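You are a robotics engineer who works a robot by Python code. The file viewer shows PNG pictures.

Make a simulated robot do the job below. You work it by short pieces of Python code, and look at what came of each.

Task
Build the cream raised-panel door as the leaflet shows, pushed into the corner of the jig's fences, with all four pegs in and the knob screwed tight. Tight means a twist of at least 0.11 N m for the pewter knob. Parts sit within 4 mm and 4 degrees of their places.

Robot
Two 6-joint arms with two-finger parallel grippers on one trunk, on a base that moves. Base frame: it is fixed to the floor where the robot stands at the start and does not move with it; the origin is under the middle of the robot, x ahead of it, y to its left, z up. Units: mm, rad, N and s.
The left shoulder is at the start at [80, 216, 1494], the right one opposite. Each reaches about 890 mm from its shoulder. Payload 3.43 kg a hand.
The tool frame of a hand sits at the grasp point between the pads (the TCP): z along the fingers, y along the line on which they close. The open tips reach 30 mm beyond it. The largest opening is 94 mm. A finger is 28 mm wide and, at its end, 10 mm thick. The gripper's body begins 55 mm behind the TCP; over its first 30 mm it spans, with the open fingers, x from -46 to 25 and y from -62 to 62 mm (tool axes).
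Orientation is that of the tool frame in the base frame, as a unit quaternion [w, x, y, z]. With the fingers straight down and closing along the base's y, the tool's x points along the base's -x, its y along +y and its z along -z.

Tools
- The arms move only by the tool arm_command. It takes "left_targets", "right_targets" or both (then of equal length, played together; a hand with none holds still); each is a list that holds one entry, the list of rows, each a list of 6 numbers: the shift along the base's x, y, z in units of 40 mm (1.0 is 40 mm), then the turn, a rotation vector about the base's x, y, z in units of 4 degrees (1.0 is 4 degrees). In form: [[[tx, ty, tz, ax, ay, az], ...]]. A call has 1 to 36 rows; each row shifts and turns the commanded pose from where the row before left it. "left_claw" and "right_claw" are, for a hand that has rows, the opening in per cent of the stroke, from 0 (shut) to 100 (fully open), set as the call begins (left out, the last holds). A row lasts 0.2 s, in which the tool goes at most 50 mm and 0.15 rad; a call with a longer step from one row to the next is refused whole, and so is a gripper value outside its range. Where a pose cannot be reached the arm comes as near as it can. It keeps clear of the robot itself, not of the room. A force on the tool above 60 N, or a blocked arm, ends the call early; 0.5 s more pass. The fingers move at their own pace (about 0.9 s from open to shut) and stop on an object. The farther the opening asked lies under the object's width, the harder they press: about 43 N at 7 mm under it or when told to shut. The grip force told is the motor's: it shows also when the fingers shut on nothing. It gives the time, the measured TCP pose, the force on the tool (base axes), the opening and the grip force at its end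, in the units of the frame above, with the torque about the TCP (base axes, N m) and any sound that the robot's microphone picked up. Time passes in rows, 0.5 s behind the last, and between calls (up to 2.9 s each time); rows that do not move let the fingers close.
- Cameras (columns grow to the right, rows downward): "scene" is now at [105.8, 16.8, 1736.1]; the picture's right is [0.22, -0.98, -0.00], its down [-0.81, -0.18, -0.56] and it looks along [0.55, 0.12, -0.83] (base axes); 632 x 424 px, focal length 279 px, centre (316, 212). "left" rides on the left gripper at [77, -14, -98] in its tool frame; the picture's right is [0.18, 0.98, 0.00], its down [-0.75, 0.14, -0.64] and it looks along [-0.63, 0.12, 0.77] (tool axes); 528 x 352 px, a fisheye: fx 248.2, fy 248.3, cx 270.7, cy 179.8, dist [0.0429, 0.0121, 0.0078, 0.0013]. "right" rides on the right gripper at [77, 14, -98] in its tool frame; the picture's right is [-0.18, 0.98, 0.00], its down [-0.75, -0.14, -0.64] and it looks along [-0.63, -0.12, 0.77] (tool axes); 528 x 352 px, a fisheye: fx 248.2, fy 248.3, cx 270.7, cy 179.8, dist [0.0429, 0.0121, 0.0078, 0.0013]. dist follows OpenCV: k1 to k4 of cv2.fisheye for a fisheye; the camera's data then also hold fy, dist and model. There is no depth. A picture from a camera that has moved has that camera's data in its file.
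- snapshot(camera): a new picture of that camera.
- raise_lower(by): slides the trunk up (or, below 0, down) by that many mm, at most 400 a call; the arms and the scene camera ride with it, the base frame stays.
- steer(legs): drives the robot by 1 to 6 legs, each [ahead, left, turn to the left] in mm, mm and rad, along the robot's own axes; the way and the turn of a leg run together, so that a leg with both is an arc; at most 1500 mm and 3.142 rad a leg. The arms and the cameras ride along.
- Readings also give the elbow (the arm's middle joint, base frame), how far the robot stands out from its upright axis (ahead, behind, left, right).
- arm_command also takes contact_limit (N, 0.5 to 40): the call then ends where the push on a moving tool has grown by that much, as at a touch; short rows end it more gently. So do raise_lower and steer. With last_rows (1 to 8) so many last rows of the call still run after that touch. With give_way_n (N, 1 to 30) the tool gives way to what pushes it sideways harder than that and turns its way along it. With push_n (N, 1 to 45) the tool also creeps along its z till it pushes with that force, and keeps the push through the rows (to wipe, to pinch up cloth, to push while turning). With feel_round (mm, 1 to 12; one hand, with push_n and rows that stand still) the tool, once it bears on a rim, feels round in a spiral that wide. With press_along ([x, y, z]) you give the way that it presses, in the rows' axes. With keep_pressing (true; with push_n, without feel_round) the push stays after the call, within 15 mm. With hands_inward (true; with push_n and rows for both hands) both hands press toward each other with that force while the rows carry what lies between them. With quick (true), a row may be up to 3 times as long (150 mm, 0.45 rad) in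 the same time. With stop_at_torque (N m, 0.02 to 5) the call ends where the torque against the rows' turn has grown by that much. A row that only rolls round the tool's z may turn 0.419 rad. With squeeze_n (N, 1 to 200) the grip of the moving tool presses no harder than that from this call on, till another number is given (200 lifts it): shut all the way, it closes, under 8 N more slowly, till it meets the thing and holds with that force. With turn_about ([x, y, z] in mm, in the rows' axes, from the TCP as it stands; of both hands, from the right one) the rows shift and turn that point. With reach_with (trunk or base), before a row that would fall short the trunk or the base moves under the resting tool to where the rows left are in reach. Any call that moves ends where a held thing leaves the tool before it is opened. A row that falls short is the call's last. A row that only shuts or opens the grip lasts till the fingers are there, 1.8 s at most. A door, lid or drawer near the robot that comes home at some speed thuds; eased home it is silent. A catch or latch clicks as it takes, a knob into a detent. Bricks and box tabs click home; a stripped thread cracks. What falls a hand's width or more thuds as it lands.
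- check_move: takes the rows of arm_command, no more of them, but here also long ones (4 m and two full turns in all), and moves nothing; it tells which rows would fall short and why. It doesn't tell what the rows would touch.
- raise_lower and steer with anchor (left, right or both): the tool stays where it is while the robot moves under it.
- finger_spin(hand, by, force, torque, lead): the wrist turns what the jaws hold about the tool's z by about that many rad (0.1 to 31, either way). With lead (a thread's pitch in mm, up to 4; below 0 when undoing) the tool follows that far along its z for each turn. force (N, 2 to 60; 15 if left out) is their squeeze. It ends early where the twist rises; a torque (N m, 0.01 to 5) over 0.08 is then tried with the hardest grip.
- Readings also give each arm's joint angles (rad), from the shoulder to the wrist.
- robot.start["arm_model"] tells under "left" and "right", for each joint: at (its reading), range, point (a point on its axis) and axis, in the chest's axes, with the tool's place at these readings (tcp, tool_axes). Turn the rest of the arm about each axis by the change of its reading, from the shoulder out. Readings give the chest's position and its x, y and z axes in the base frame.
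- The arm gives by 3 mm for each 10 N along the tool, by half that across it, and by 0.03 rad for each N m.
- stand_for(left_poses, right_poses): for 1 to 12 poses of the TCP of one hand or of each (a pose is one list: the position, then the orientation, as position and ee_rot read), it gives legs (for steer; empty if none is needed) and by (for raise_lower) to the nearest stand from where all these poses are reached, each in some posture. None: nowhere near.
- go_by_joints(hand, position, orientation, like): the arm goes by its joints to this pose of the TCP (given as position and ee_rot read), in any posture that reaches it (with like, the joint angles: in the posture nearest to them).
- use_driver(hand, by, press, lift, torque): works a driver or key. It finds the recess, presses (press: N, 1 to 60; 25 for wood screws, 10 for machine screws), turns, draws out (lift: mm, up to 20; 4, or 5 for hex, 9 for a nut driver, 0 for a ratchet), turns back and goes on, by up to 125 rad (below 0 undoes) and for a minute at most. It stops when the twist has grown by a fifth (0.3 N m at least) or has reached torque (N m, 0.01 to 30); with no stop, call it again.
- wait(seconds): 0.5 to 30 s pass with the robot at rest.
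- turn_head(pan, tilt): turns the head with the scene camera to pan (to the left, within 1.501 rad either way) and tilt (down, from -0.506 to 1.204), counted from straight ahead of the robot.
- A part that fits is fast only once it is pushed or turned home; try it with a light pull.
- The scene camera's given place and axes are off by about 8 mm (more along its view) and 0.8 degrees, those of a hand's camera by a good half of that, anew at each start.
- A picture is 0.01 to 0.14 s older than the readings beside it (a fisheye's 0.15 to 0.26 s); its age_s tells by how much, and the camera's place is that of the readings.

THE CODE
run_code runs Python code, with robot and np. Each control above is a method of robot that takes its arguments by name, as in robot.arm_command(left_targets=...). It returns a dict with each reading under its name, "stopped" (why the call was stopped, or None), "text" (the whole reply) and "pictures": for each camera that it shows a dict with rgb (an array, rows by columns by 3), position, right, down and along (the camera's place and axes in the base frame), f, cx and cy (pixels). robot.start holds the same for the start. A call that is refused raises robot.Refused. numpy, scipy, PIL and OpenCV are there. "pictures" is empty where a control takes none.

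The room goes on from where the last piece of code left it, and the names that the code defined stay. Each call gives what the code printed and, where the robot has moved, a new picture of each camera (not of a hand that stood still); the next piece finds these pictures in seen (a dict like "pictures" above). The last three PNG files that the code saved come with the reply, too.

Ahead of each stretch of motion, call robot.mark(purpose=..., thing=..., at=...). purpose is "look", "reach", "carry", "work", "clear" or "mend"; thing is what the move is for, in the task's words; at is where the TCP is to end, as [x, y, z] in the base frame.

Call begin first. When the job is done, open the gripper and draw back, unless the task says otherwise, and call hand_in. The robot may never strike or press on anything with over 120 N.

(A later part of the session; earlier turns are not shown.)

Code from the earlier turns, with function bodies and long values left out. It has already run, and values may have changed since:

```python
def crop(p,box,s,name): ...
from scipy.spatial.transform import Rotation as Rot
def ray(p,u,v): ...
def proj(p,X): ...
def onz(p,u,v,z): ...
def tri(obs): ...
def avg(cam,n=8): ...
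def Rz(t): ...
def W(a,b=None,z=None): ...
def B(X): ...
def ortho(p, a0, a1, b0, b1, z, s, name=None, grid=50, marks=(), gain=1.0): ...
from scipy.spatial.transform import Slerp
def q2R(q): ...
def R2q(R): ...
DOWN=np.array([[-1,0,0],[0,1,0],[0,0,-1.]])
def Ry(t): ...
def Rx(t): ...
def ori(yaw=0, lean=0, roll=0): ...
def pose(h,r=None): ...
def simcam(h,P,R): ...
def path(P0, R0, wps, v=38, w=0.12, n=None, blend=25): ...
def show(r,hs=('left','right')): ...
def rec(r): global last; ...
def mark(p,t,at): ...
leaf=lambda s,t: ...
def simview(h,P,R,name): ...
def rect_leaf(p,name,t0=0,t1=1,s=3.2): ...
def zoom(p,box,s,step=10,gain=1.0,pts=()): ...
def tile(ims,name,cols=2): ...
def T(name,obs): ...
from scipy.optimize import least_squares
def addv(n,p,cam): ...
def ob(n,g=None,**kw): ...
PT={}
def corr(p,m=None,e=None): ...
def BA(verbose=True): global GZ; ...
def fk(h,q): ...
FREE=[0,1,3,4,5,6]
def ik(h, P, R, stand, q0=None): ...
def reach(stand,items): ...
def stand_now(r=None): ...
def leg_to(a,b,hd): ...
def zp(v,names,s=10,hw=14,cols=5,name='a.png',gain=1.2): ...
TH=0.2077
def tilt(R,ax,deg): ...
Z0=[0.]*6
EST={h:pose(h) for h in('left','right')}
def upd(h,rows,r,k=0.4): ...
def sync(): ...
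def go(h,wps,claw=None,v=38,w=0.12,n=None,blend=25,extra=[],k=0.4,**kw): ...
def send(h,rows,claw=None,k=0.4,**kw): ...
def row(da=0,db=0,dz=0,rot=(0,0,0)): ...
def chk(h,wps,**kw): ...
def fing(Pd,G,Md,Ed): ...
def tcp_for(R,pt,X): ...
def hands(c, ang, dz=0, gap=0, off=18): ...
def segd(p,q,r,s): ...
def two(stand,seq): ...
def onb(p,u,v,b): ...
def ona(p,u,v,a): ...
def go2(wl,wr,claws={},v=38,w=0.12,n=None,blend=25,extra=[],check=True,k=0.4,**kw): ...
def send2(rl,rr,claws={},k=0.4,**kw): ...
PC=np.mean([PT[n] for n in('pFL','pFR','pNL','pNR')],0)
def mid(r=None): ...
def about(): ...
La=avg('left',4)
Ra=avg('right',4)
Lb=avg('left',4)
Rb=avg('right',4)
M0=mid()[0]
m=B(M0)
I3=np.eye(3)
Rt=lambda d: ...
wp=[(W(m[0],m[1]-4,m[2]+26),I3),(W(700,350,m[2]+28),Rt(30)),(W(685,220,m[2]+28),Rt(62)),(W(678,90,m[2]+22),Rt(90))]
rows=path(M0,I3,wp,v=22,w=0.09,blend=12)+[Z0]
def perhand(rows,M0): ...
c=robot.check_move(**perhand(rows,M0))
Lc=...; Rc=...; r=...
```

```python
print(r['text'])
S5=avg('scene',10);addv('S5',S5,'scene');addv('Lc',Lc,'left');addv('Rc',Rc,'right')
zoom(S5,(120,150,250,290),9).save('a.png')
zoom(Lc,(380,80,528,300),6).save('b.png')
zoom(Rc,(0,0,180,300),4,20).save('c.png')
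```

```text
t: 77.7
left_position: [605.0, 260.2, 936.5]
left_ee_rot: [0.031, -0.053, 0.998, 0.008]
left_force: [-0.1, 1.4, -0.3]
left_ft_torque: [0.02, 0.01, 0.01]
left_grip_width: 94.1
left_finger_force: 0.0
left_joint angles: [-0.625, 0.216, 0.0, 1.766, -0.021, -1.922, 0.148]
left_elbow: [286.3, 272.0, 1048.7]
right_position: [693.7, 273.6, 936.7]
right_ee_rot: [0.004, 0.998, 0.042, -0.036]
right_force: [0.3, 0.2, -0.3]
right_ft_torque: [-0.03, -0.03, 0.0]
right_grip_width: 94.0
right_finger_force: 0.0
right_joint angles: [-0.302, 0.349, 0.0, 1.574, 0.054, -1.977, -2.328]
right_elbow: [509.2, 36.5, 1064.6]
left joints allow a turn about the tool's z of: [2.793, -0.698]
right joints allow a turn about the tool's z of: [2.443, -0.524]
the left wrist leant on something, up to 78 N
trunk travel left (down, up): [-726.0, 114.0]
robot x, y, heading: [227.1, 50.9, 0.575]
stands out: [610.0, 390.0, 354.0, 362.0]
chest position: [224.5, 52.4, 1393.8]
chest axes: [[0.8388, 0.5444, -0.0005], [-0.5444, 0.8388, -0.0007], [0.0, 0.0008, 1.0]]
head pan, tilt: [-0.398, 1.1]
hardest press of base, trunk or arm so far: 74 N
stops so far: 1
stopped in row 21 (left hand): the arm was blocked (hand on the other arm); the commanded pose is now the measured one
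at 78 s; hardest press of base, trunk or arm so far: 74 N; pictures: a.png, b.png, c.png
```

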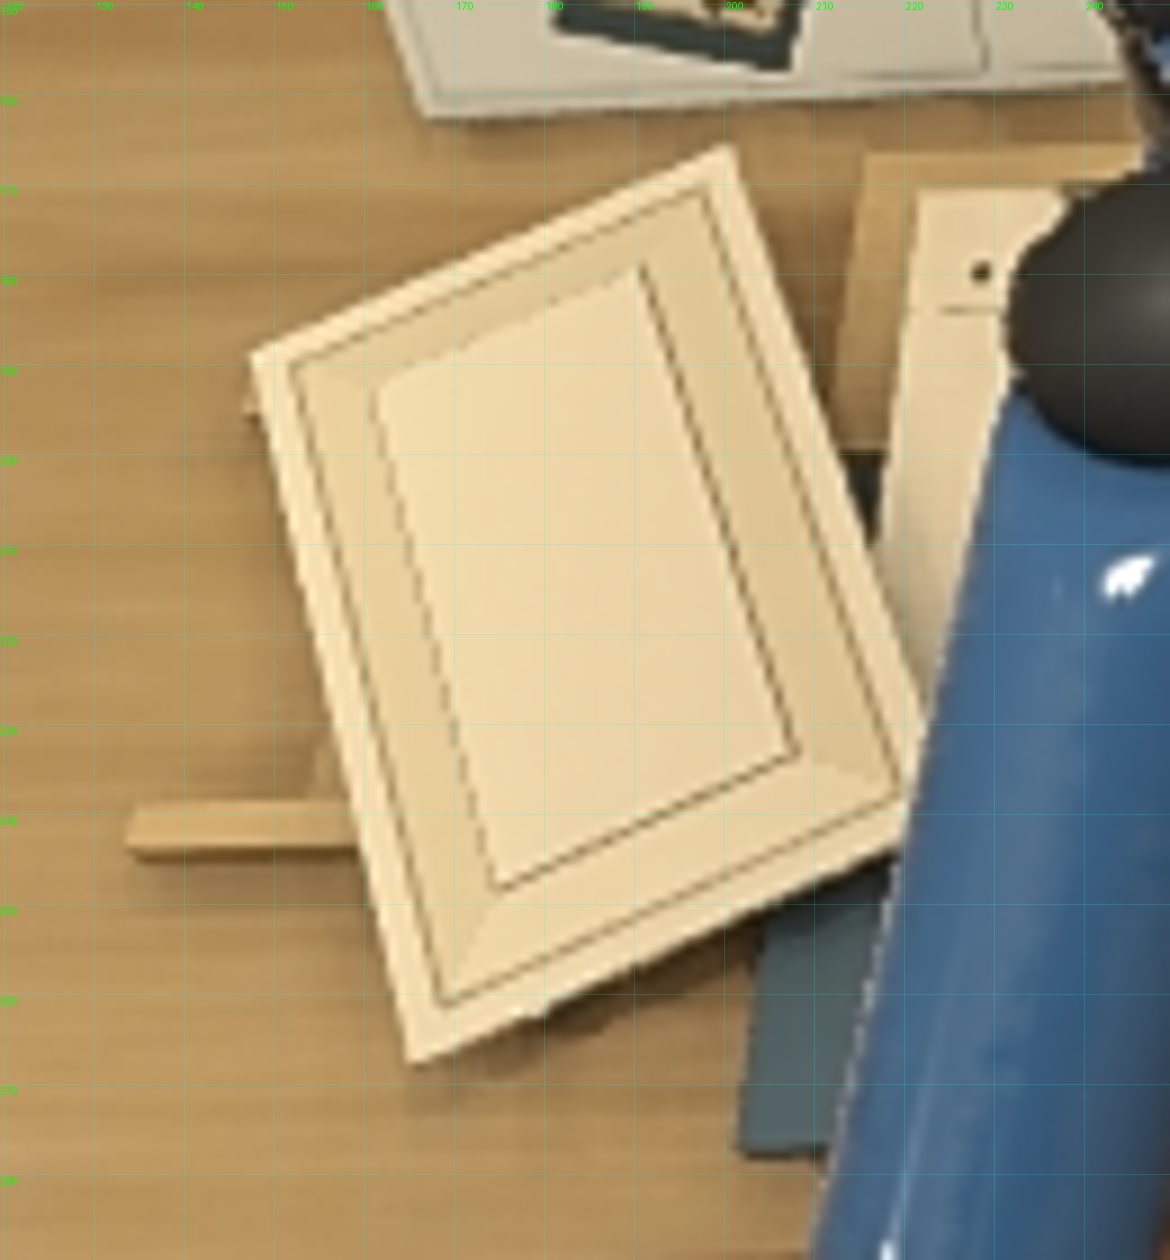

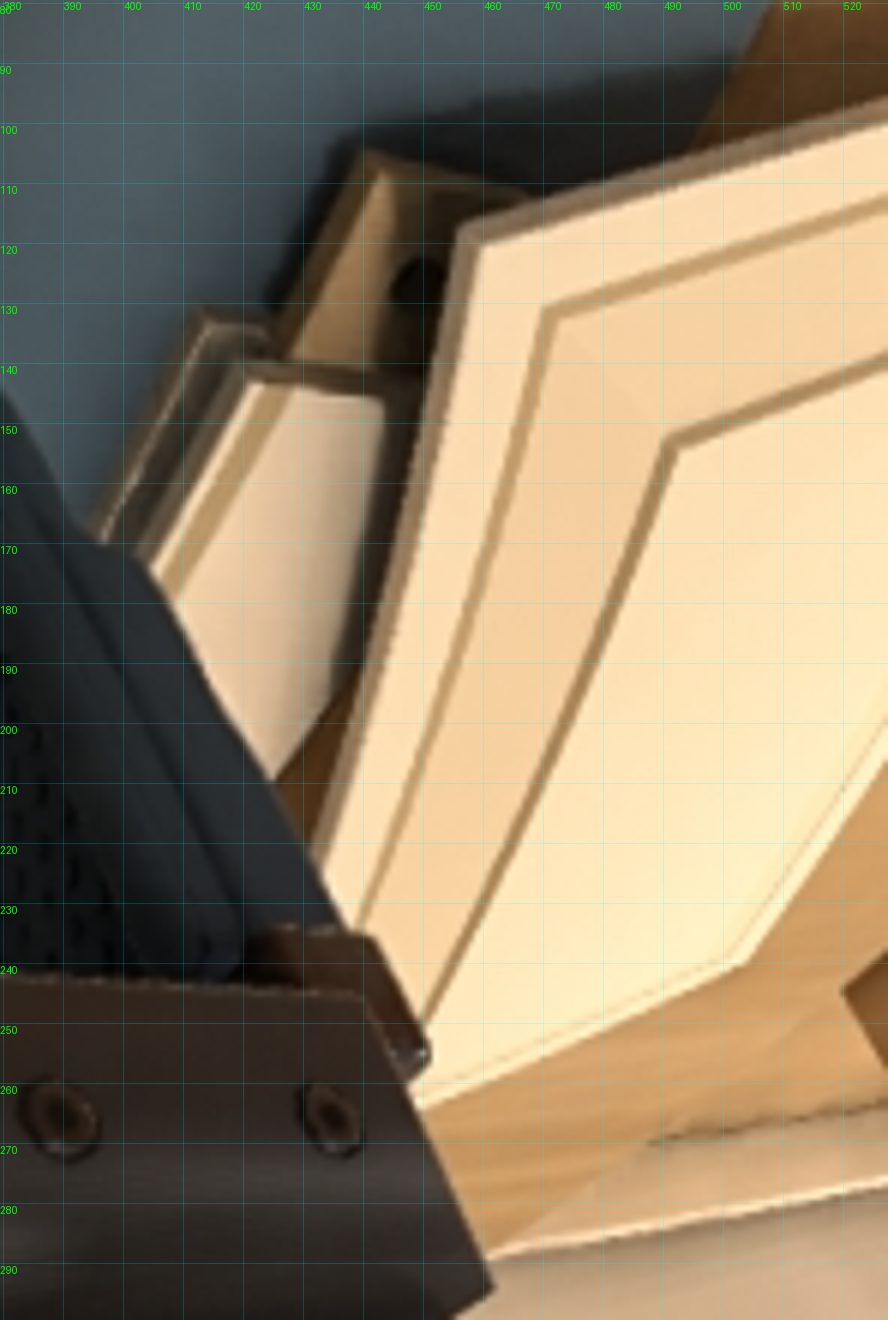

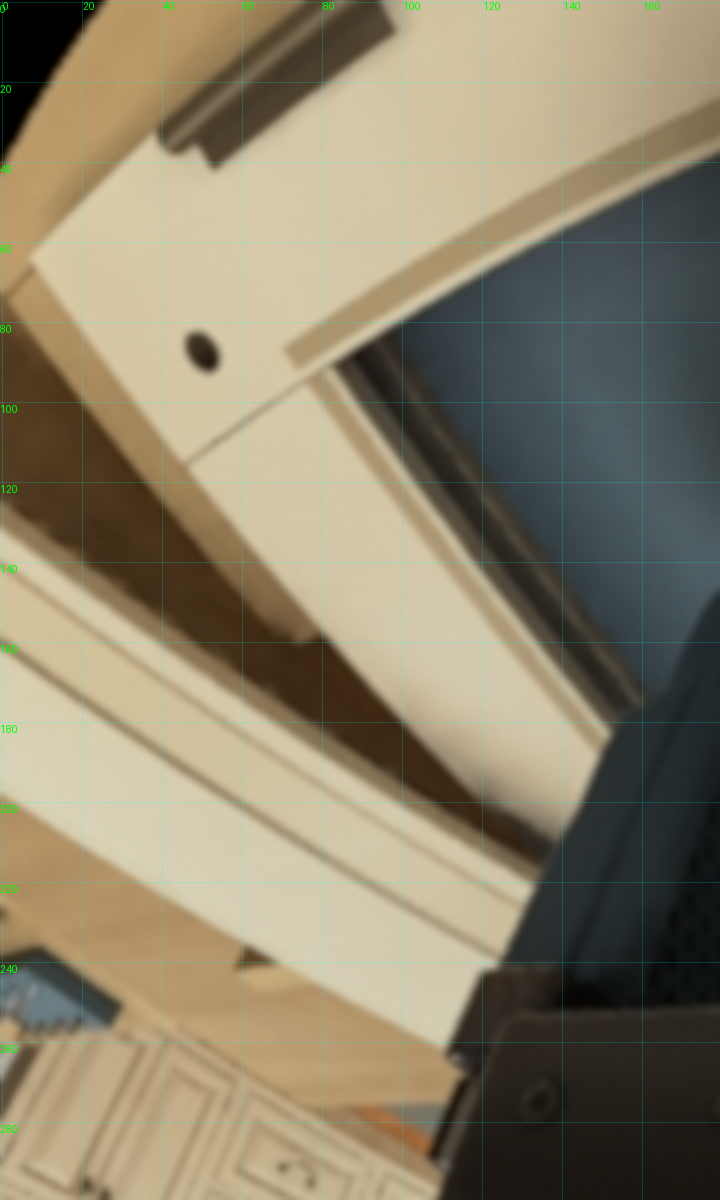

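```python
HL,HWd=138.4,88.0
for n in('pfFR','pfFL','pfNR','pfNL'):print(n,PT[n]-PC)
PM={'FR':(HL,-HWd,0),'FL':(HL,HWd,0),'NR':(-HL,-HWd,0),'NL':(-HL,HWd,0),'fFR':(98.4,-48,8),'fFL':(98.4,48,8),'fNR':(-98.4,-48,8),'fNL':(-98.4,48,8)}
def fitpanel(obs,x0,extra=None):
    def pp(x,n): return x[:3]+Rot.from_euler('ZYX',x[3:],degrees=True).as_matrix()@np.array(PM[n] if isinstance(n,str) else n,float)
    def f(x):
        o=[(proj(p,W(pp(x,n)))-uv)/(.4 if p['cam']=='scene' else 1.2) for p,n,uv in obs]
        return np.concatenate(o+([extra(x,pp)] if extra else []))
    s=least_squares(f,np.array(x0,float));print('pose',s.x,'res',s.fun,'sd',np.sqrt(np.diag(np.linalg.inv(s.jac.T@s.jac))))
    for n in('FR','FL','NR','NL'):print(n,pp(s.x,n))
    return s.x,pp
s5,lc,rc=corr(S5),corr(Lc),corr(Rc)
obs=[(s5,'FR',(200.7,165.6)),(s5,'FL',(147,188.7)),(s5,'NL',(164.8,267.8)),(s5,'fFR',(190.3,179)),(s5,'fFL',(161.3,192.3)),(s5,'fNL',(174.7,248)),(s5,'fNR',(208,232.8)),(lc,'NR',(459.5,120.5)),(lc,'FL',(504,240)),(lc,'fNR',(492.7,154.7))]
xp,pp=fitpanel(obs,[712,395,885,25,0,0])
print('batten',B(onz(s5,133.5,243.6,865)),B(onz(s5,134.5,238.7,865)),B(onz(s5,159,243.5,865)),B(onz(s5,146.5,195,865)))
for t in(-100,-70,-52,-30,0,30,52,70,100): print(t,'right edge low',pp(xp,(t,-88,-4.7)),'outer',pp(xp,(t,-116,-4.7))[:2],'| left',pp(xp,(t,88,-4.7)),pp(xp,(t,116,-4.7))[:2])
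ortho(s5,500,920,180,620,875,2.6,'a.png',grid=20,marks=[pp(xp,n) for n in('FR','FL','NR','NL')])
```

```text
pfFR [ 97.4 -49.2   7.9]
pfFL [98.  47.7  7.9]
pfNR [-98.5 -49.1   7.9]
pfNL [-98.5  46.9   7.9]
pose [710.7 379.7 888.6  22.8   0.8  -6.1] res [ 0.5  0.1  0.7 -0.1  0.9  0.6  0.9  0.1 -1.7 -0.6 -0.4 -0.3 -1.  -0.1 -0.8 -0.4  0.3 -0.8  0.6  0.6] sd [0.8 0.9 1.3 0.2 0.3 0.5]
FR [872.3 352.7 896. ]
FL [804.2 514.  877.3]
NR [617.1 245.5 899.9]
NL [549.1 406.7 881.2]
batten [628.7 519.2 865. ] [643.7 520.1 865. ] [626.3 447.  865. ] [788.9 519.2 865. ]
-100 right edge low [652.7 259.8 894.6] outer [663.5 234.2] | left [584.6 421.1 875.9] [573.8 446.7]
-70 right edge low [680.3 271.5 894.2] outer [691.1 245.8] | left [612.2 432.7 875.5] [601.4 458.3]
-52 right edge low [696.9 278.5 894. ] outer [707.7 252.8] | left [628.8 439.7 875.3] [618.  465.3]
-30 right edge low [717.2 287.  893.7] outer [728.  261.3] | left [649.1 448.2 875. ] [638.3 473.9]
0 right edge low [744.8 298.6 893.3] outer [755.7 273. ] | left [676.8 459.8 874.6] [665.9 485.5]
30 right edge low [772.5 310.2 892.8] outer [783.3 284.6] | left [704.4 471.5 874.1] [693.6 497.1]
52 right edge low [792.8 318.8 892.5] outer [803.6 293.1] | left [724.7 480.  873.8] [713.9 505.6]
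70 right edge low [809.4 325.7 892.3] outer [820.2 300.1] | left [741.3 487.  873.6] [730.5 512.6]
100 right edge low [837.  337.4 891.9] outer [847.8 311.7] | left [768.9 498.6 873.2] [758.1 524.2]
at 78 s; hardest press of base, trunk or arm so far: 74 N; pictures: a.png
```

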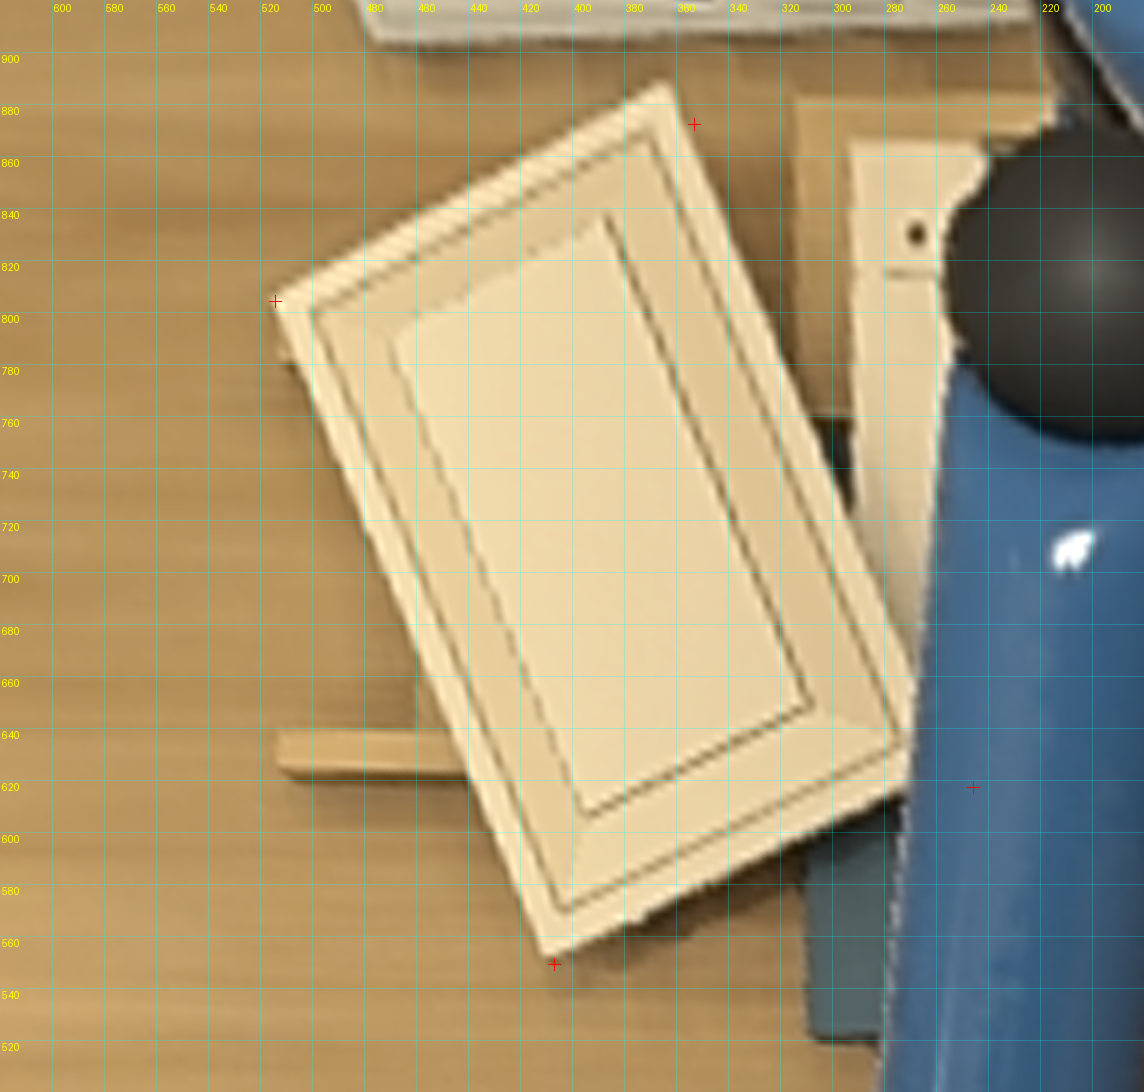

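```python
def path2(S0_,wps,v=38,w=0.12,blend=25):
    # wps: list of {'left':(P,R),'right':(P,R)}; both hands keep step
    A=[S0_]+wps
    L=[max(max(np.linalg.norm(A[i+1][h][0]-A[i][h][0])/v,Rot.from_matrix(A[i+1][h][1]@A[i][h][1].T).magnitude()/w,1e-3) for h in S0_) for i in range(len(wps))]
    s=np.r_[0,np.cumsum(L)];T=s[-1];n=int(np.ceil(T))+(2 if T>1 else 1);vel=np.ones(n)
    if n>=5: vel[[0,-1]]=.35;vel[[1,-2]]=.75
    elif n>=3: vel[[0,-1]]=.6
    t=np.r_[0,np.cumsum(vel)]/vel.sum()*T;t[-1]=T;out={}
    for h in S0_:
        PA=np.array([a[h][0] for a in A]);RR=Slerp(s,Rot.from_matrix(np.array([a[h][1] for a in A])))(np.clip(t,0,T))
        lin=lambda x:np.stack([np.interp(x,s,PA[:,k]) for k in range(3)],-1);Q=lin(t)
        if blend:
            for i in range(1,n):
                hw=min(blend/v,t[i],T-t[i]);Q[i]=lin(t[i]+np.linspace(-hw,hw,9)).mean(0)
        out[h]=[[float(x) for x in np.r_[(Q[i+1]-Q[i])/40,(RR[i+1]*RR[i].inv()).as_rotvec()/np.radians(4)]] for i in range(n)]
    return out
HOOK=12;OFF={'left':45,'right':10};DEPTH=7
def hands2(x,gap=0,up=0,hook=HOOK):
    Rp=Rot.from_euler('ZYX',x[3:],degrees=True).as_matrix();out={}
    for h,s in(('left',1),('right',-1)):
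        Rl=Rz(np.radians(-90*s))@Ry(-np.radians(hook))@DOWN
        R=Rz(TH)@Rp@Rl;X=np.array(x[:3])+Rp@np.array([OFF[h],s*(88+gap),-4.7])+[0,0,up]
        out[h]=(tcp_for(R,(-14,0,30-DEPTH),X),R)
    return out
def two2(stand,Hs):
    for H in Hs:
        S={h:ik(h,*H[h],stand) for h in H}
        seg={h:[(S[h][2][1],S[h][2][3]),(S[h][2][3],S[h][2][5]),(S[h][2][5],B(H[h][0]))] for h in H}
        d=min(segd(*a,*b) for a in seg['left'] for b in seg['right'])
        print('clear %.0f'%d,[(B(H[h][0]).round().tolist(),round(S[h][1],1),np.round(S[h][0][FREE],2).tolist()) for h in H])
H=hands2(xp)
for h in H:
    P,R=H[h];print(h,[B(P+R@[x,y,30]) for y in(-57,-47,47,57) for x in(-14,14)])
st=stand_now()
sync()
back=[hands2([690,110,925,84,0,0],gap=-15,hook=5),hands2([690,200,945,62,0,0],gap=8,hook=8),hands2([705,330,945,35,0,-3],gap=10),hands2(xp,gap=8,up=24)]
two2(st,back+[H,hands2([705,350,912,32,0,0]),hands2([685,220,912,62,0,0]),hands2([678,90,905,90,0,0]),hands2([678,90,880,90,0,0])])
rr=path2(EST,back,v=36,blend=15);c=robot.check_move(left_targets=[rr['left']],right_targets=[rr['right']]);print(len(rr['left']),c['text'])
```

```text
left [array([666.5, 453.1, 868.1]), array([656. , 477.6, 859.4]), array([675.7, 457. , 867.9]), array([665.3, 481.5, 859.2]), array([762.3, 493.4, 866.6]), array([751.9, 517.9, 857.9]), array([771.5, 497.3, 866.5]), array([761.1, 521.8, 857.8])]
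right [array([806.2, 325.2, 885.4]), array([817. , 299.5, 882.5]), array([797. , 321.3, 885.5]), array([807.8, 295.6, 882.6]), array([710.4, 284.9, 886.8]), array([721.1, 259.2, 883.9]), array([701.1, 281. , 886.9]), array([711.9, 255.3, 884.1])]
clear 162 [([606.0, 164.0, 942.0], 0.0, [-0.55, 0.08, 1.96, -0.01, -1.95, 0.08]), ([780.0, 111.0, 942.0], 0.0, [-0.23, 0.43, 1.46, 0.06, -1.96, -2.42])]
clear 229 [([611.0, 293.0, 961.0], 0.0, [-0.16, 0.09, 2.0, 0.1, -1.99, -0.65]), ([795.0, 156.0, 961.0], 0.0, [-0.25, 0.55, 1.32, 0.13, -1.93, -1.99])]
clear 236 [([675.0, 452.0, 954.0], 0.0, [0.2, 0.41, 1.51, 0.28, -1.9, -1.43]), ([779.0, 241.0, 966.0], 0.0, [-0.38, 0.65, 1.17, 0.16, -1.79, -1.4])]
clear 232 [([707.0, 504.0, 915.0], 0.0, [0.26, 0.63, 1.01, 0.31, -1.72, -1.76]), ([764.0, 280.0, 939.0], 0.0, [-0.47, 0.7, 0.99, 0.1, -1.66, -1.12])]
clear 216 [([711.0, 496.0, 891.0], 0.0, [0.25, 0.63, 0.94, 0.31, -1.65, -1.77]), ([761.0, 288.0, 915.0], 0.0, [-0.48, 0.72, 0.88, 0.1, -1.57, -1.12])]
clear 216 [([687.0, 464.0, 927.0], 0.0, [0.18, 0.46, 1.36, 0.22, -1.81, -1.51]), ([770.0, 265.0, 927.0], 0.0, [-0.41, 0.66, 1.02, 0.21, -1.63, -1.34])]
clear 216 [([612.0, 310.0, 927.0], 0.0, [-0.09, 0.04, 1.94, 0.15, -1.83, -0.71]), ([784.0, 179.0, 927.0], 0.0, [-0.28, 0.57, 1.17, 0.2, -1.83, -1.97])]
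clear 182 [([572.0, 135.0, 920.0], 0.0, [-0.68, -0.08, 2.05, -0.07, -1.77, 0.3]), ([784.0, 100.0, 920.0], 0.0, [-0.18, 0.48, 1.3, 0.12, -1.96, -2.56])]
clear 183 [([572.0, 135.0, 895.0], 0.0, [-0.68, -0.1, 1.99, -0.07, -1.69, 0.3]), ([784.0, 100.0, 895.0], 0.0, [-0.18, 0.47, 1.23, 0.11, -1.89, -2.57])]
14 every row is in reach
at 78 s; hardest press of base, trunk or arm so far: 74 N; pictures: scene
```

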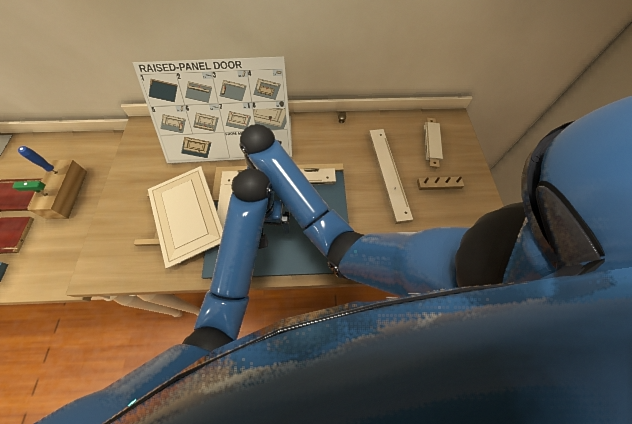

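```python
mark('mend','panel',hands2(xp)['right'][0])
r=send2(rr['left']+[Z0],rr['right']+[Z0],k=0.6)
Ld=avg('left',5);Rd=avg('right',5);addv('Ld',Ld,'left');addv('Rd',Rd,'right')
for n in PM:PT['q'+n]=pp(xp,n)
zp('Ld',['qFL','qNL','qfFL','qfNL'],12,12,4,'a.png');zp('Rd',['qFR','qNR','qfFR','qfNR','holeFL'],12,12,5,'b.png')
```

```text
t 81.2 stopped: None
left abz [708.3 502.7 915.2] yaw -67.0 z-axis [0.102, -0.293, -0.951] F [-0.2 -1.  -0.2] T [-0.02, 0.02, 0.01] w 94.1 gf 0.1 q [0.253, 0.639, 0.0, 1.0, 0.307, -1.724, -1.752] elb [ 425.   380.7 1125.1]
   meas-cmd [ 0.8 -0.8  0.6] est [708.  503.1 915. ] meanF None
t 81.2 stopped: None
right abz [761.  279.7 940.3] yaw 112.7 z-axis [-0.058, 0.087, -0.995] F [-0.4 -0.8 -0.2] T [-0.02, 0.0, -0.03] w 94.0 gf 0.0 q [-0.464, 0.7, 0.0, 1.0, 0.099, -1.672, -1.122] elb [ 558.3   26.7 1140.4]
   meas-cmd [-2.7 -0.6  0.9] est [762.1 279.9 939.9] meanF None
   >> the left wrist leant on something, up to 11 N
   >> hardest press of base, trunk or arm so far: 74 N
   >> stops so far: 1
at 81 s; hardest press of base, trunk or arm so far: 74 N; pictures: scene, right, left, a.png, b.png
```

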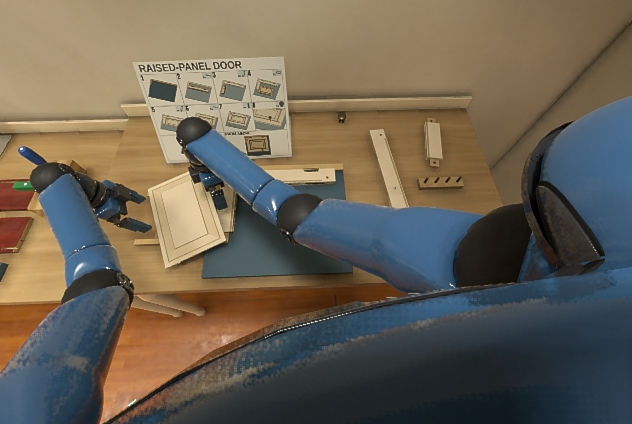

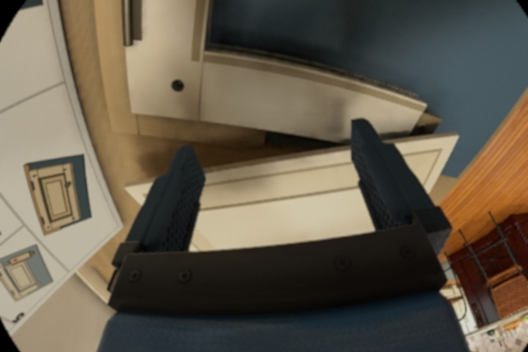

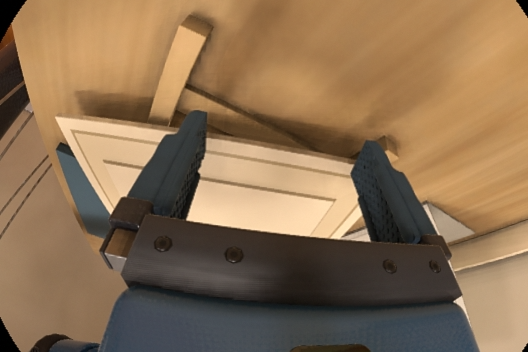

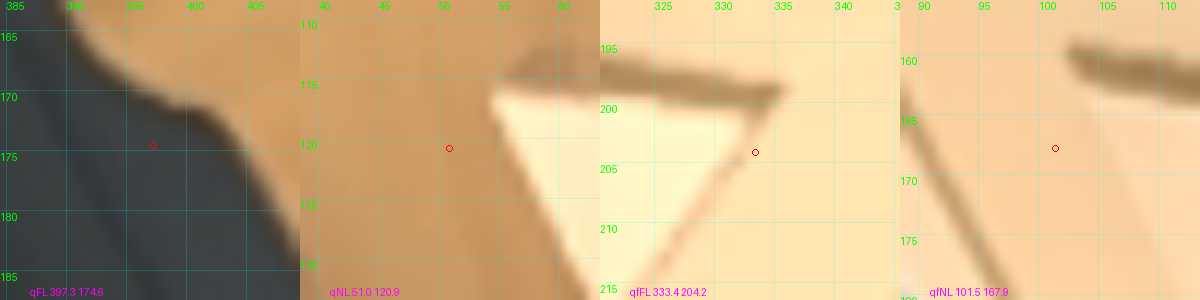

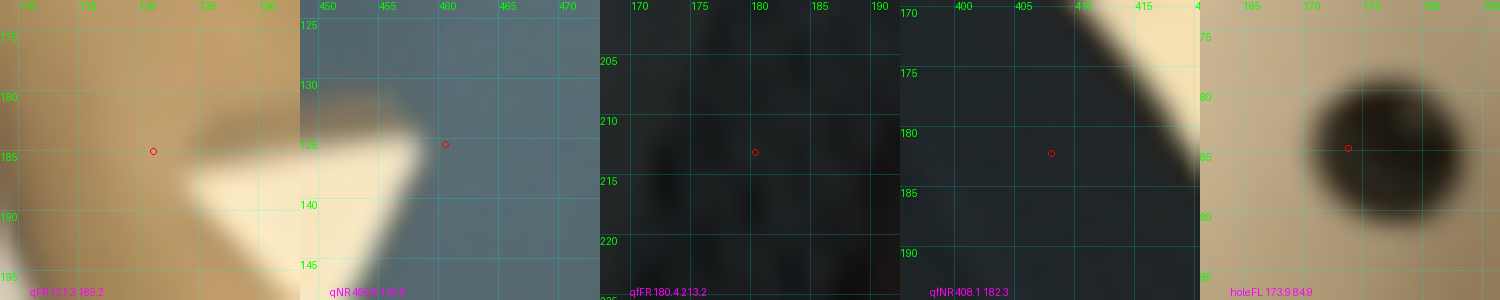

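```python
ld,rd=corr(Ld),corr(Rd)
obs2=obs+[(ld,'NL',(54.3,116.3)),(ld,'fFL',(333.3,201)),(ld,'fNL',(103.5,162.5)),(rd,'FR',(123.3,187.2)),(rd,'NR',(459,134.8))]
xp,pp=fitpanel(obs2,xp)
zoom(Ld,(130,0,420,180),5,gain=1.2).save('a.png')
ortho(ld,600,830,400,560,865,5,'b.png',grid=10,gain=1.2)
S6=avg('scene',10);addv('S6',S6,'scene')
tile([zoom(S5,(125,215,175,255),14,5,1.2),zoom(S6,(125,215,175,255),14,5,1.2)],'c.png')
```

```text
pose [711.1 380.9 886.6  22.7   0.4  -6.9] res [-0.3 -0.2  1.   0.3  1.6  1.1  0.2  0.2 -1.7 -0.1 -0.3  0.3 -1.7  0.4 -0.7 -0.9 -0.3 -1.5  0.3 -0.4 -0.2  0.2  1.2  0.7 -0.1  1.5 -1.8 -1.  -0.5  0.7] sd [0.3 0.4 0.4 0.1 0.2 0.3]
FR [872.6 353.8 896.1]
FL [805.  514.9 875.1]
NR [617.3 246.8 898.2]
NL [549.7 408.  877.2]
at 81 s; hardest press of base, trunk or arm so far: 74 N; pictures: a.png, b.png, c.png
```

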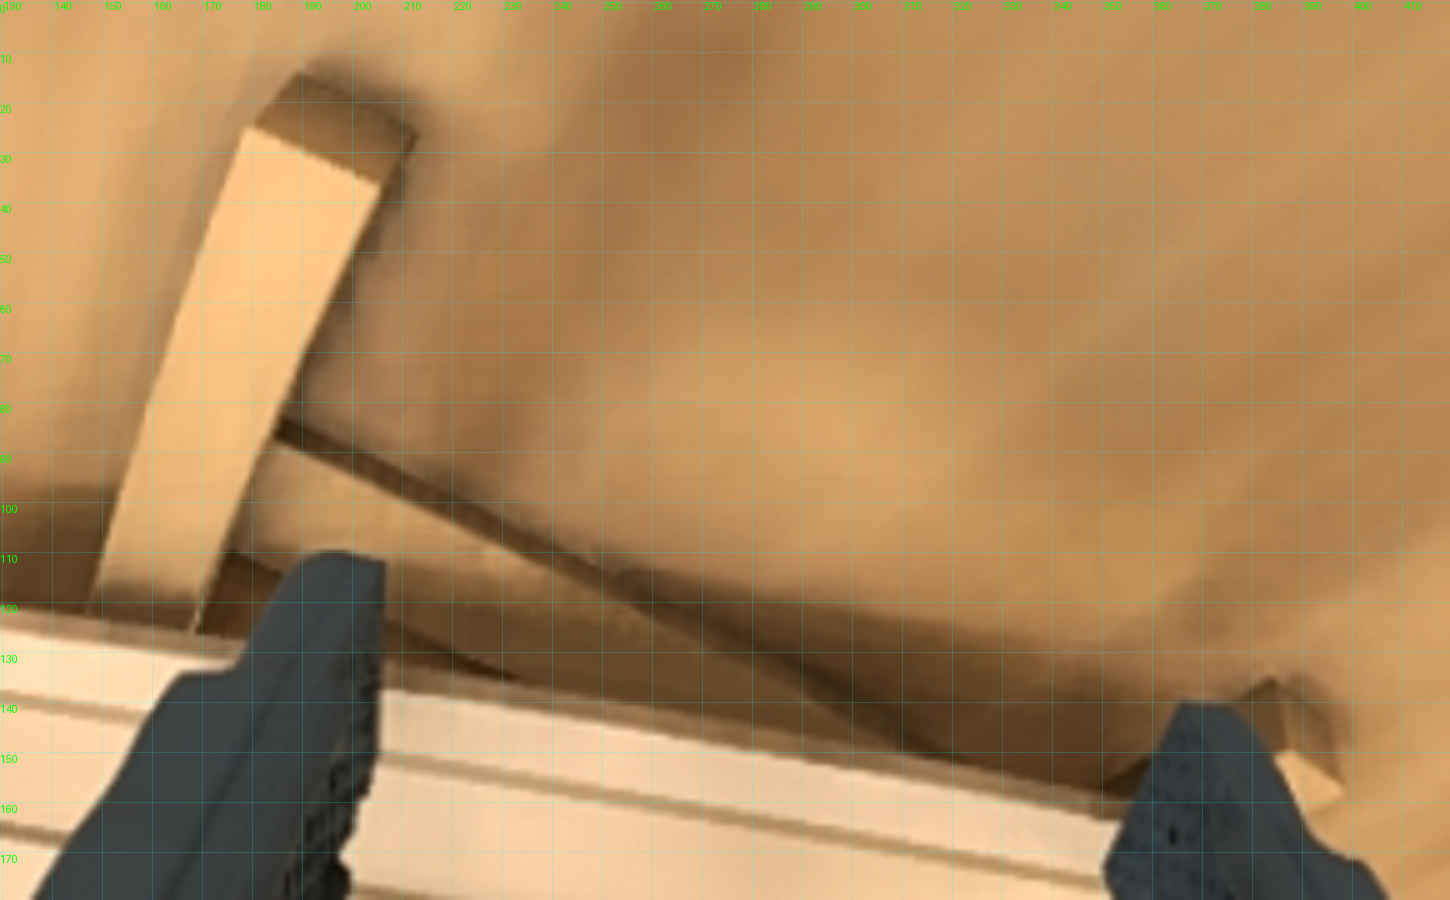

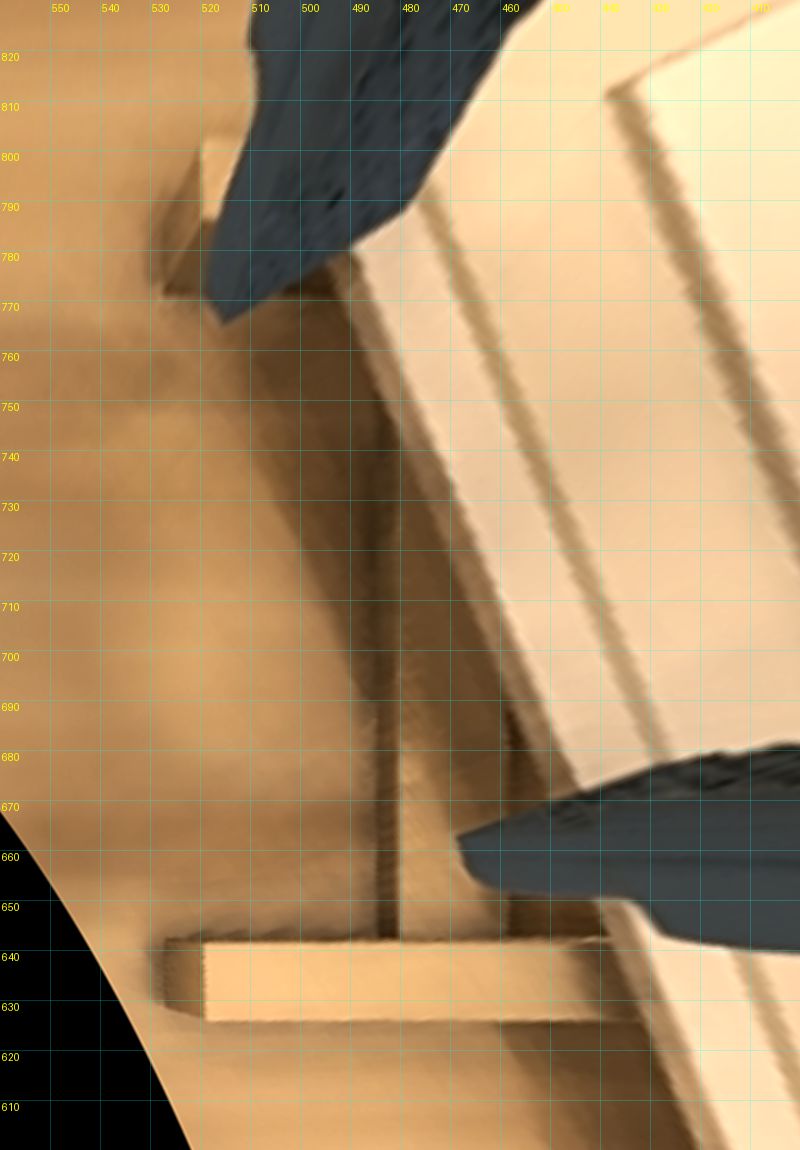

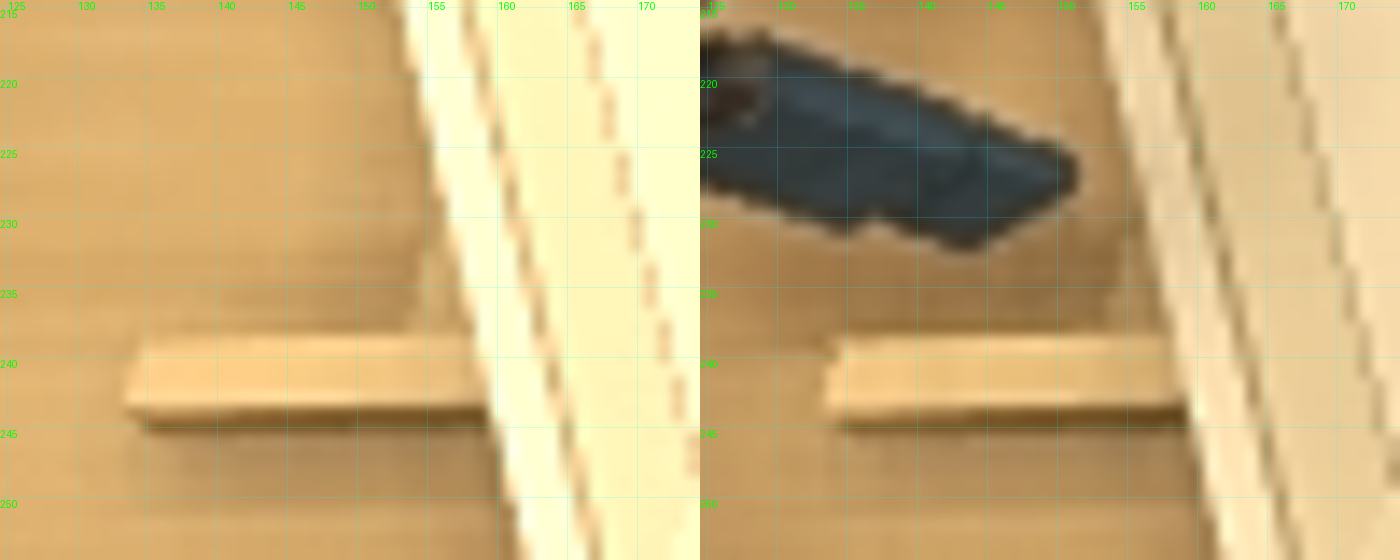

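```python
rr=path2(EST,[hands2(xp,gap=6,up=2),hands2(xp,gap=1,up=0)],v=6,blend=2)
r=send2(rr['left']+[Z0],rr['right']+[Z0],k=0.5,contact_limit=8)
Le=avg('left',5);Re=avg('right',5)
def depthview(name,L,R): tile([zoom(L,(170,135,390,215),6),zoom(R,(170,140,390,220),6,gain=1.5)],name,1)
depthview('a.png',Le,Re)
```

```text
t 83.2 stopped: None
left abz [710.7 497.4 887.9] yaw -67.5 z-axis [0.114, -0.305, -0.946] F [1.2 0.3 0.1] T [0.02, 0.03, 0.0] w 94.1 gf 0.1 q [0.248, 0.642, 0.0, 0.906, 0.321, -1.63, -1.785] elb [ 428.1  377.1 1128.3]
   meas-cmd [-0.  -0.9 -0.3] est [710.8 497.9 888.1] meanF None
t 83.2 stopped: None
right abz [762.6 289.1 912. ] yaw 112.9 z-axis [-0.041, 0.083, -0.996] F [0.1 0.3 0.1] T [0.0, 0.0, -0.02] w 94.0 gf 0.1 q [-0.478, 0.73, 0.0, 0.859, 0.086, -1.553, -1.122] elb [ 561.2   35.2 1148.6]
   meas-cmd [ 1.5  1.  -2.2] est [761.8 288.5 913.1] meanF None
   >> hardest press of base, trunk or arm so far: 74 N
   >> stops so far: 1
at 83 s; hardest press of base, trunk or arm so far: 74 N; pictures: scene, right, left, a.png
```

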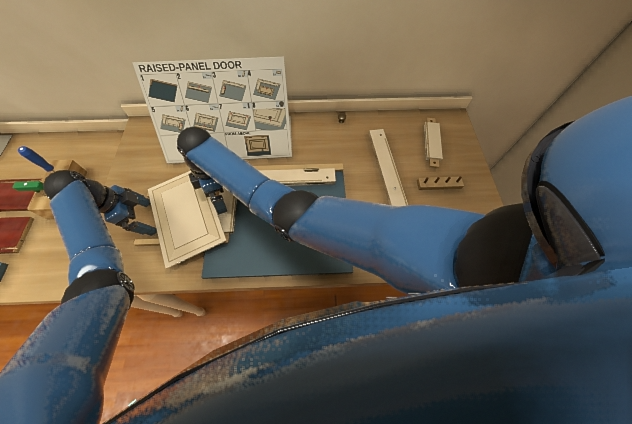

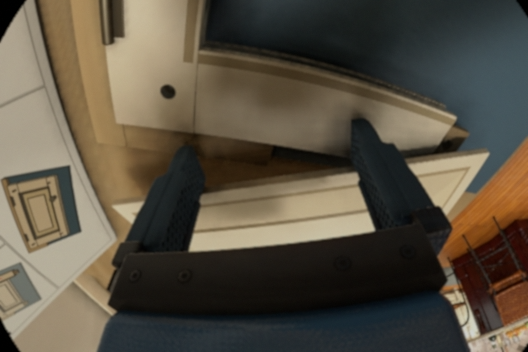

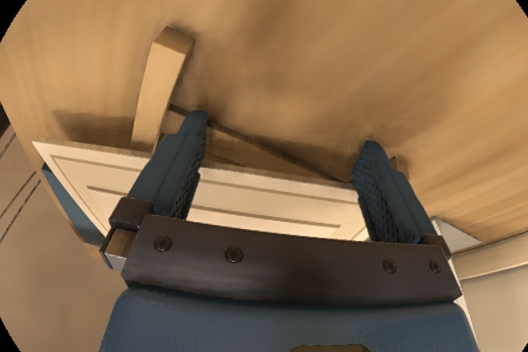

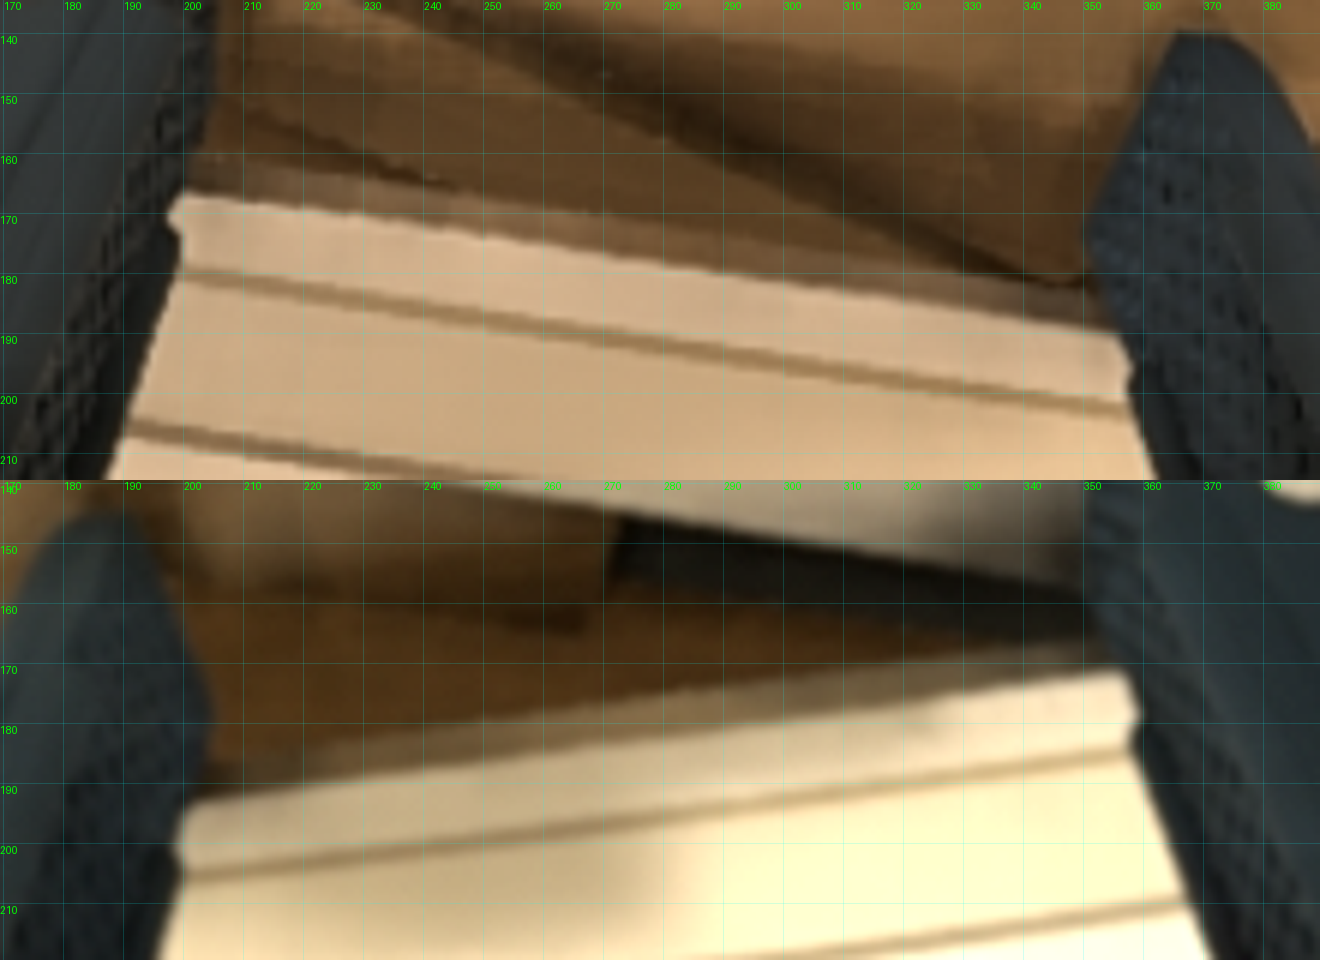

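```python
CMD={h:(EST[h][0].copy(),EST[h][1].copy()) for h in EST}
def apply(h,rows):
    P,R=CMD[h]
    for x in rows: P=P+40*np.array(x[:3]);R=Rot.from_rotvec(np.radians(4)*np.array(x[3:])).as_matrix()@R
    CMD[h]=(P,R)
u=Rot.from_euler('ZYX',xp[3:],degrees=True).as_matrix()@[0,1,0]
rl=[row(*(-u*7/4+[0,0,-.3]))]*4+[Z0,Z0];rr_=[row(*(u*7/4+[0,0,.7]))]*4+[Z0,Z0]
r=send2(rl,rr_,k=1);apply('left',rl);apply('right',rr_)
Lf=avg('left',5);Rf=avg('right',5);depthview('a.png',Lf,Rf)
```

```text
t 84.5 stopped: None
left abz [711.2 496.6 888.3] yaw -67.5 z-axis [0.113, -0.291, -0.95] F [-3.7 15.9 -2.7] T [0.26, 0.22, -0.2] w 94.1 gf 0.0 q [0.241, 0.641, 0.0, 0.911, 0.309, -1.628, -1.778] elb [ 427.3  375.5 1125.9]
   meas-cmd [-2.2  5.2  0.6] est [711.2 496.6 888.3] meanF [-3.7 14.7 -2.8]
t 84.5 stopped: None
right abz [762.9 291.4 913.4] yaw 112.7 z-axis [-0.038, 0.067, -0.997] F [  5.  -15.5   0.3] T [-0.23, -0.15, 0.12] w 94.0 gf 0.2 q [-0.485, 0.74, 0.0, 0.843, 0.073, -1.557, -1.114] elb [ 559.8   36.4 1152.2]
   meas-cmd [ 3.7 -3.5 -1.7] est [762.9 291.4 913.4] meanF [  3.7 -14.7   0.2]
   >> hardest press of base, trunk or arm so far: 74 N
   >> stops so far: 1
at 85 s; hardest press of base, trunk or arm so far: 74 N; pictures: scene, a.png
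```

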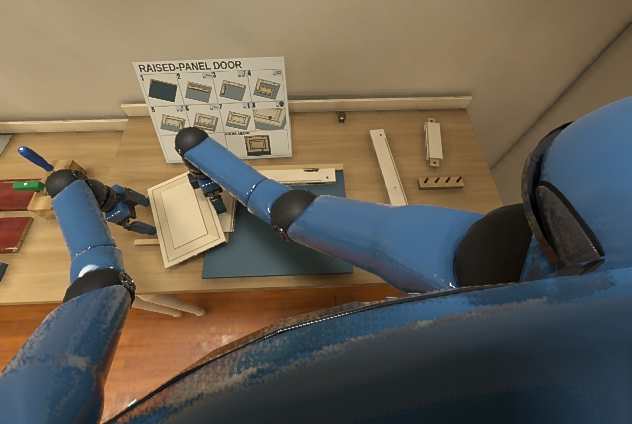

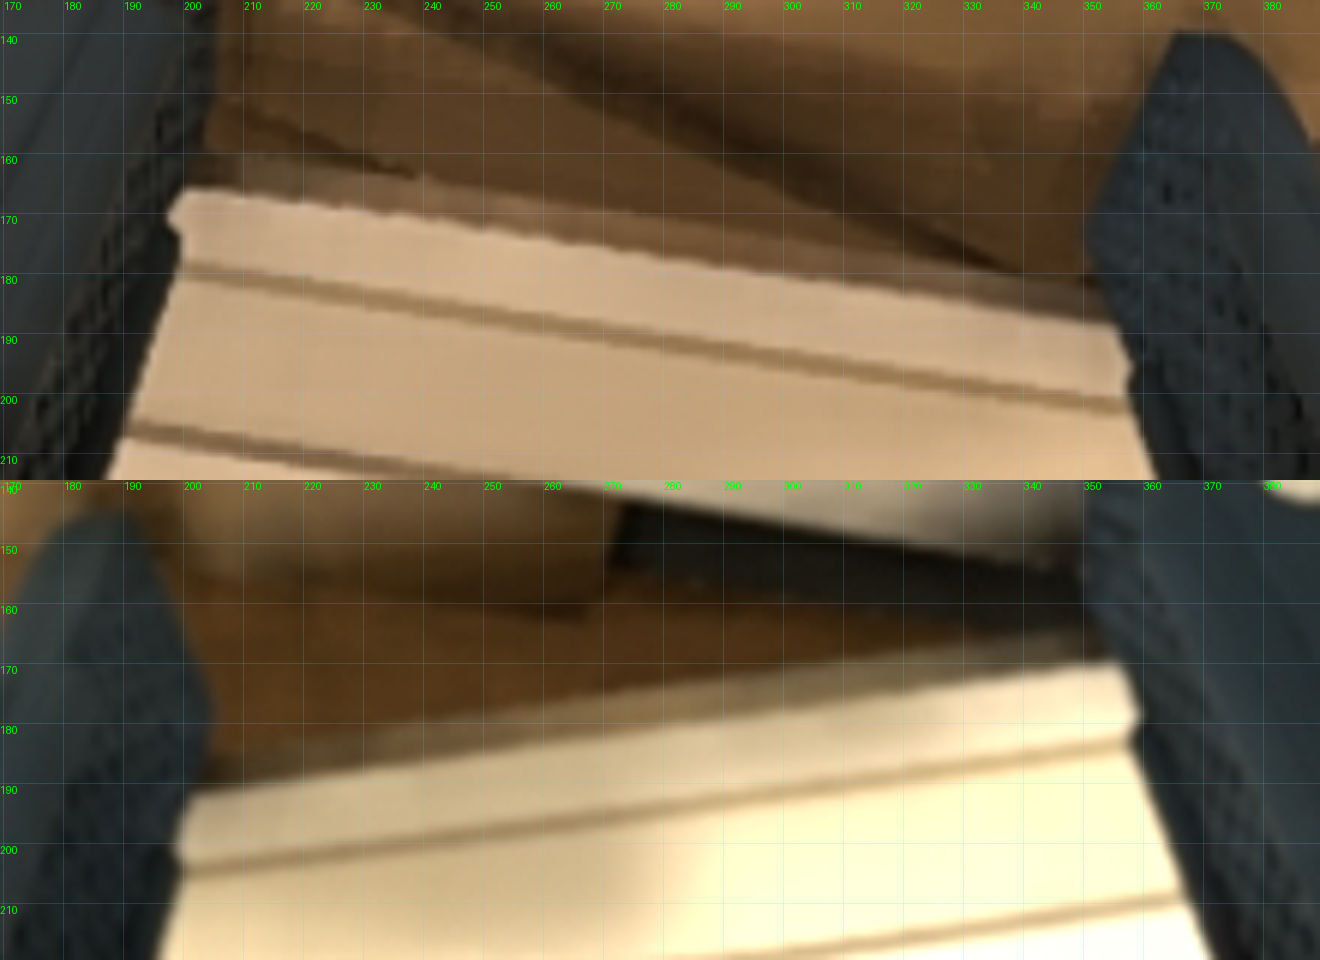

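```python
def pframe(x): return W(*x[:3]),Rz(TH)@Rot.from_euler('ZYX',x[3:],degrees=True).as_matrix()
PF=pframe(xp)
def carry_rows(wps,v=20,w=0.08,blend=10,squeeze=0,adj=None):
    M,Q=PF;rows=path(M,Q,[pframe(x) for x in wps],v,w,None,blend);out={}
    for h,s in(('left',1),('right',-1)):
        P=CMD[h][0].copy();M,Q=PF;o=[]
        for i,x in enumerate(rows):
            dR=Rot.from_rotvec(np.radians(4)*np.array(x[3:])).as_matrix();M2=M+40*np.array(x[:3]);Q=dR@Q
            P2=M2+dR@(P-M)
            if i<2: P2=P2-s*Q[:,1]*squeeze/2
            if adj is not None: P2=P2+W(*adj[h])/len(rows)
            o.append([float(q) for q in np.r_[(P2-P)/40,x[3:]]]);P,M=P2,M2
        out[h]=o
    return out
def carry(wps,tail=1,**kw):
    global PF
    ck={k:kw.pop(k) for k in('contact_limit',) if k in kw}
    o=carry_rows(wps,**kw);c=robot.check_move(left_targets=[o['left']],right_targets=[o['right']]);print(len(o['left']),c['text'])
    if 'every row' not in c['text']:return None
    r=send2(o['left']+[Z0]*tail,o['right']+[Z0]*tail,k=1,**ck)
    for h in o:apply(h,o[h])
    PF=pframe(wps[-1]);return r
mark('carry','panel',hands2([678,90,880,90,0,0])['right'][0])
r=carry([[711,381,900,22.7,0.2,-4],[710,376,916,24,0,0]],v=8,w=0.03,blend=4,squeeze=2.5,tail=2)
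Lg=avg('left',5);Rg=avg('right',5);depthview('a.png',Lg,Rg)
```

```text
7 every row is in reach
t 86.4 stopped: None
left abz [709.1 490.  928.7] yaw -66.4 z-axis [0.078, -0.179, -0.981] F [-7.8 20.7 -1.9] T [0.38, 0.07, -0.47] w 94.1 gf 0.0 q [0.19, 0.583, 0.0, 1.161, 0.195, -1.766, -1.681] elb [ 422.2  355.6 1114. ]
   meas-cmd [ 0.1  1.3 -1.4] est [709.1 490.  928.7] meanF [-7.8 20.4 -2.6]
t 86.4 stopped: None
right abz [763.9 283.3 929.8] yaw 113.8 z-axis [-0.073, 0.169, -0.983] F [  7.8 -20.3  -3. ] T [-0.39, -0.21, 0.04] w 94.0 gf 0.0 q [-0.442, 0.675, 0.0, 1.0, 0.171, -1.602, -1.164] elb [ 559.    16.1 1135.8]
   meas-cmd [ 0.4 -4.2 -1.2] est [763.9 283.3 929.8] meanF [  8.  -20.2  -2.7]
   >> hardest press of base, trunk or arm so far: 74 N
   >> stops so far: 1
at 86 s; hardest press of base, trunk or arm so far: 74 N; pictures: scene, right, left, a.png
```

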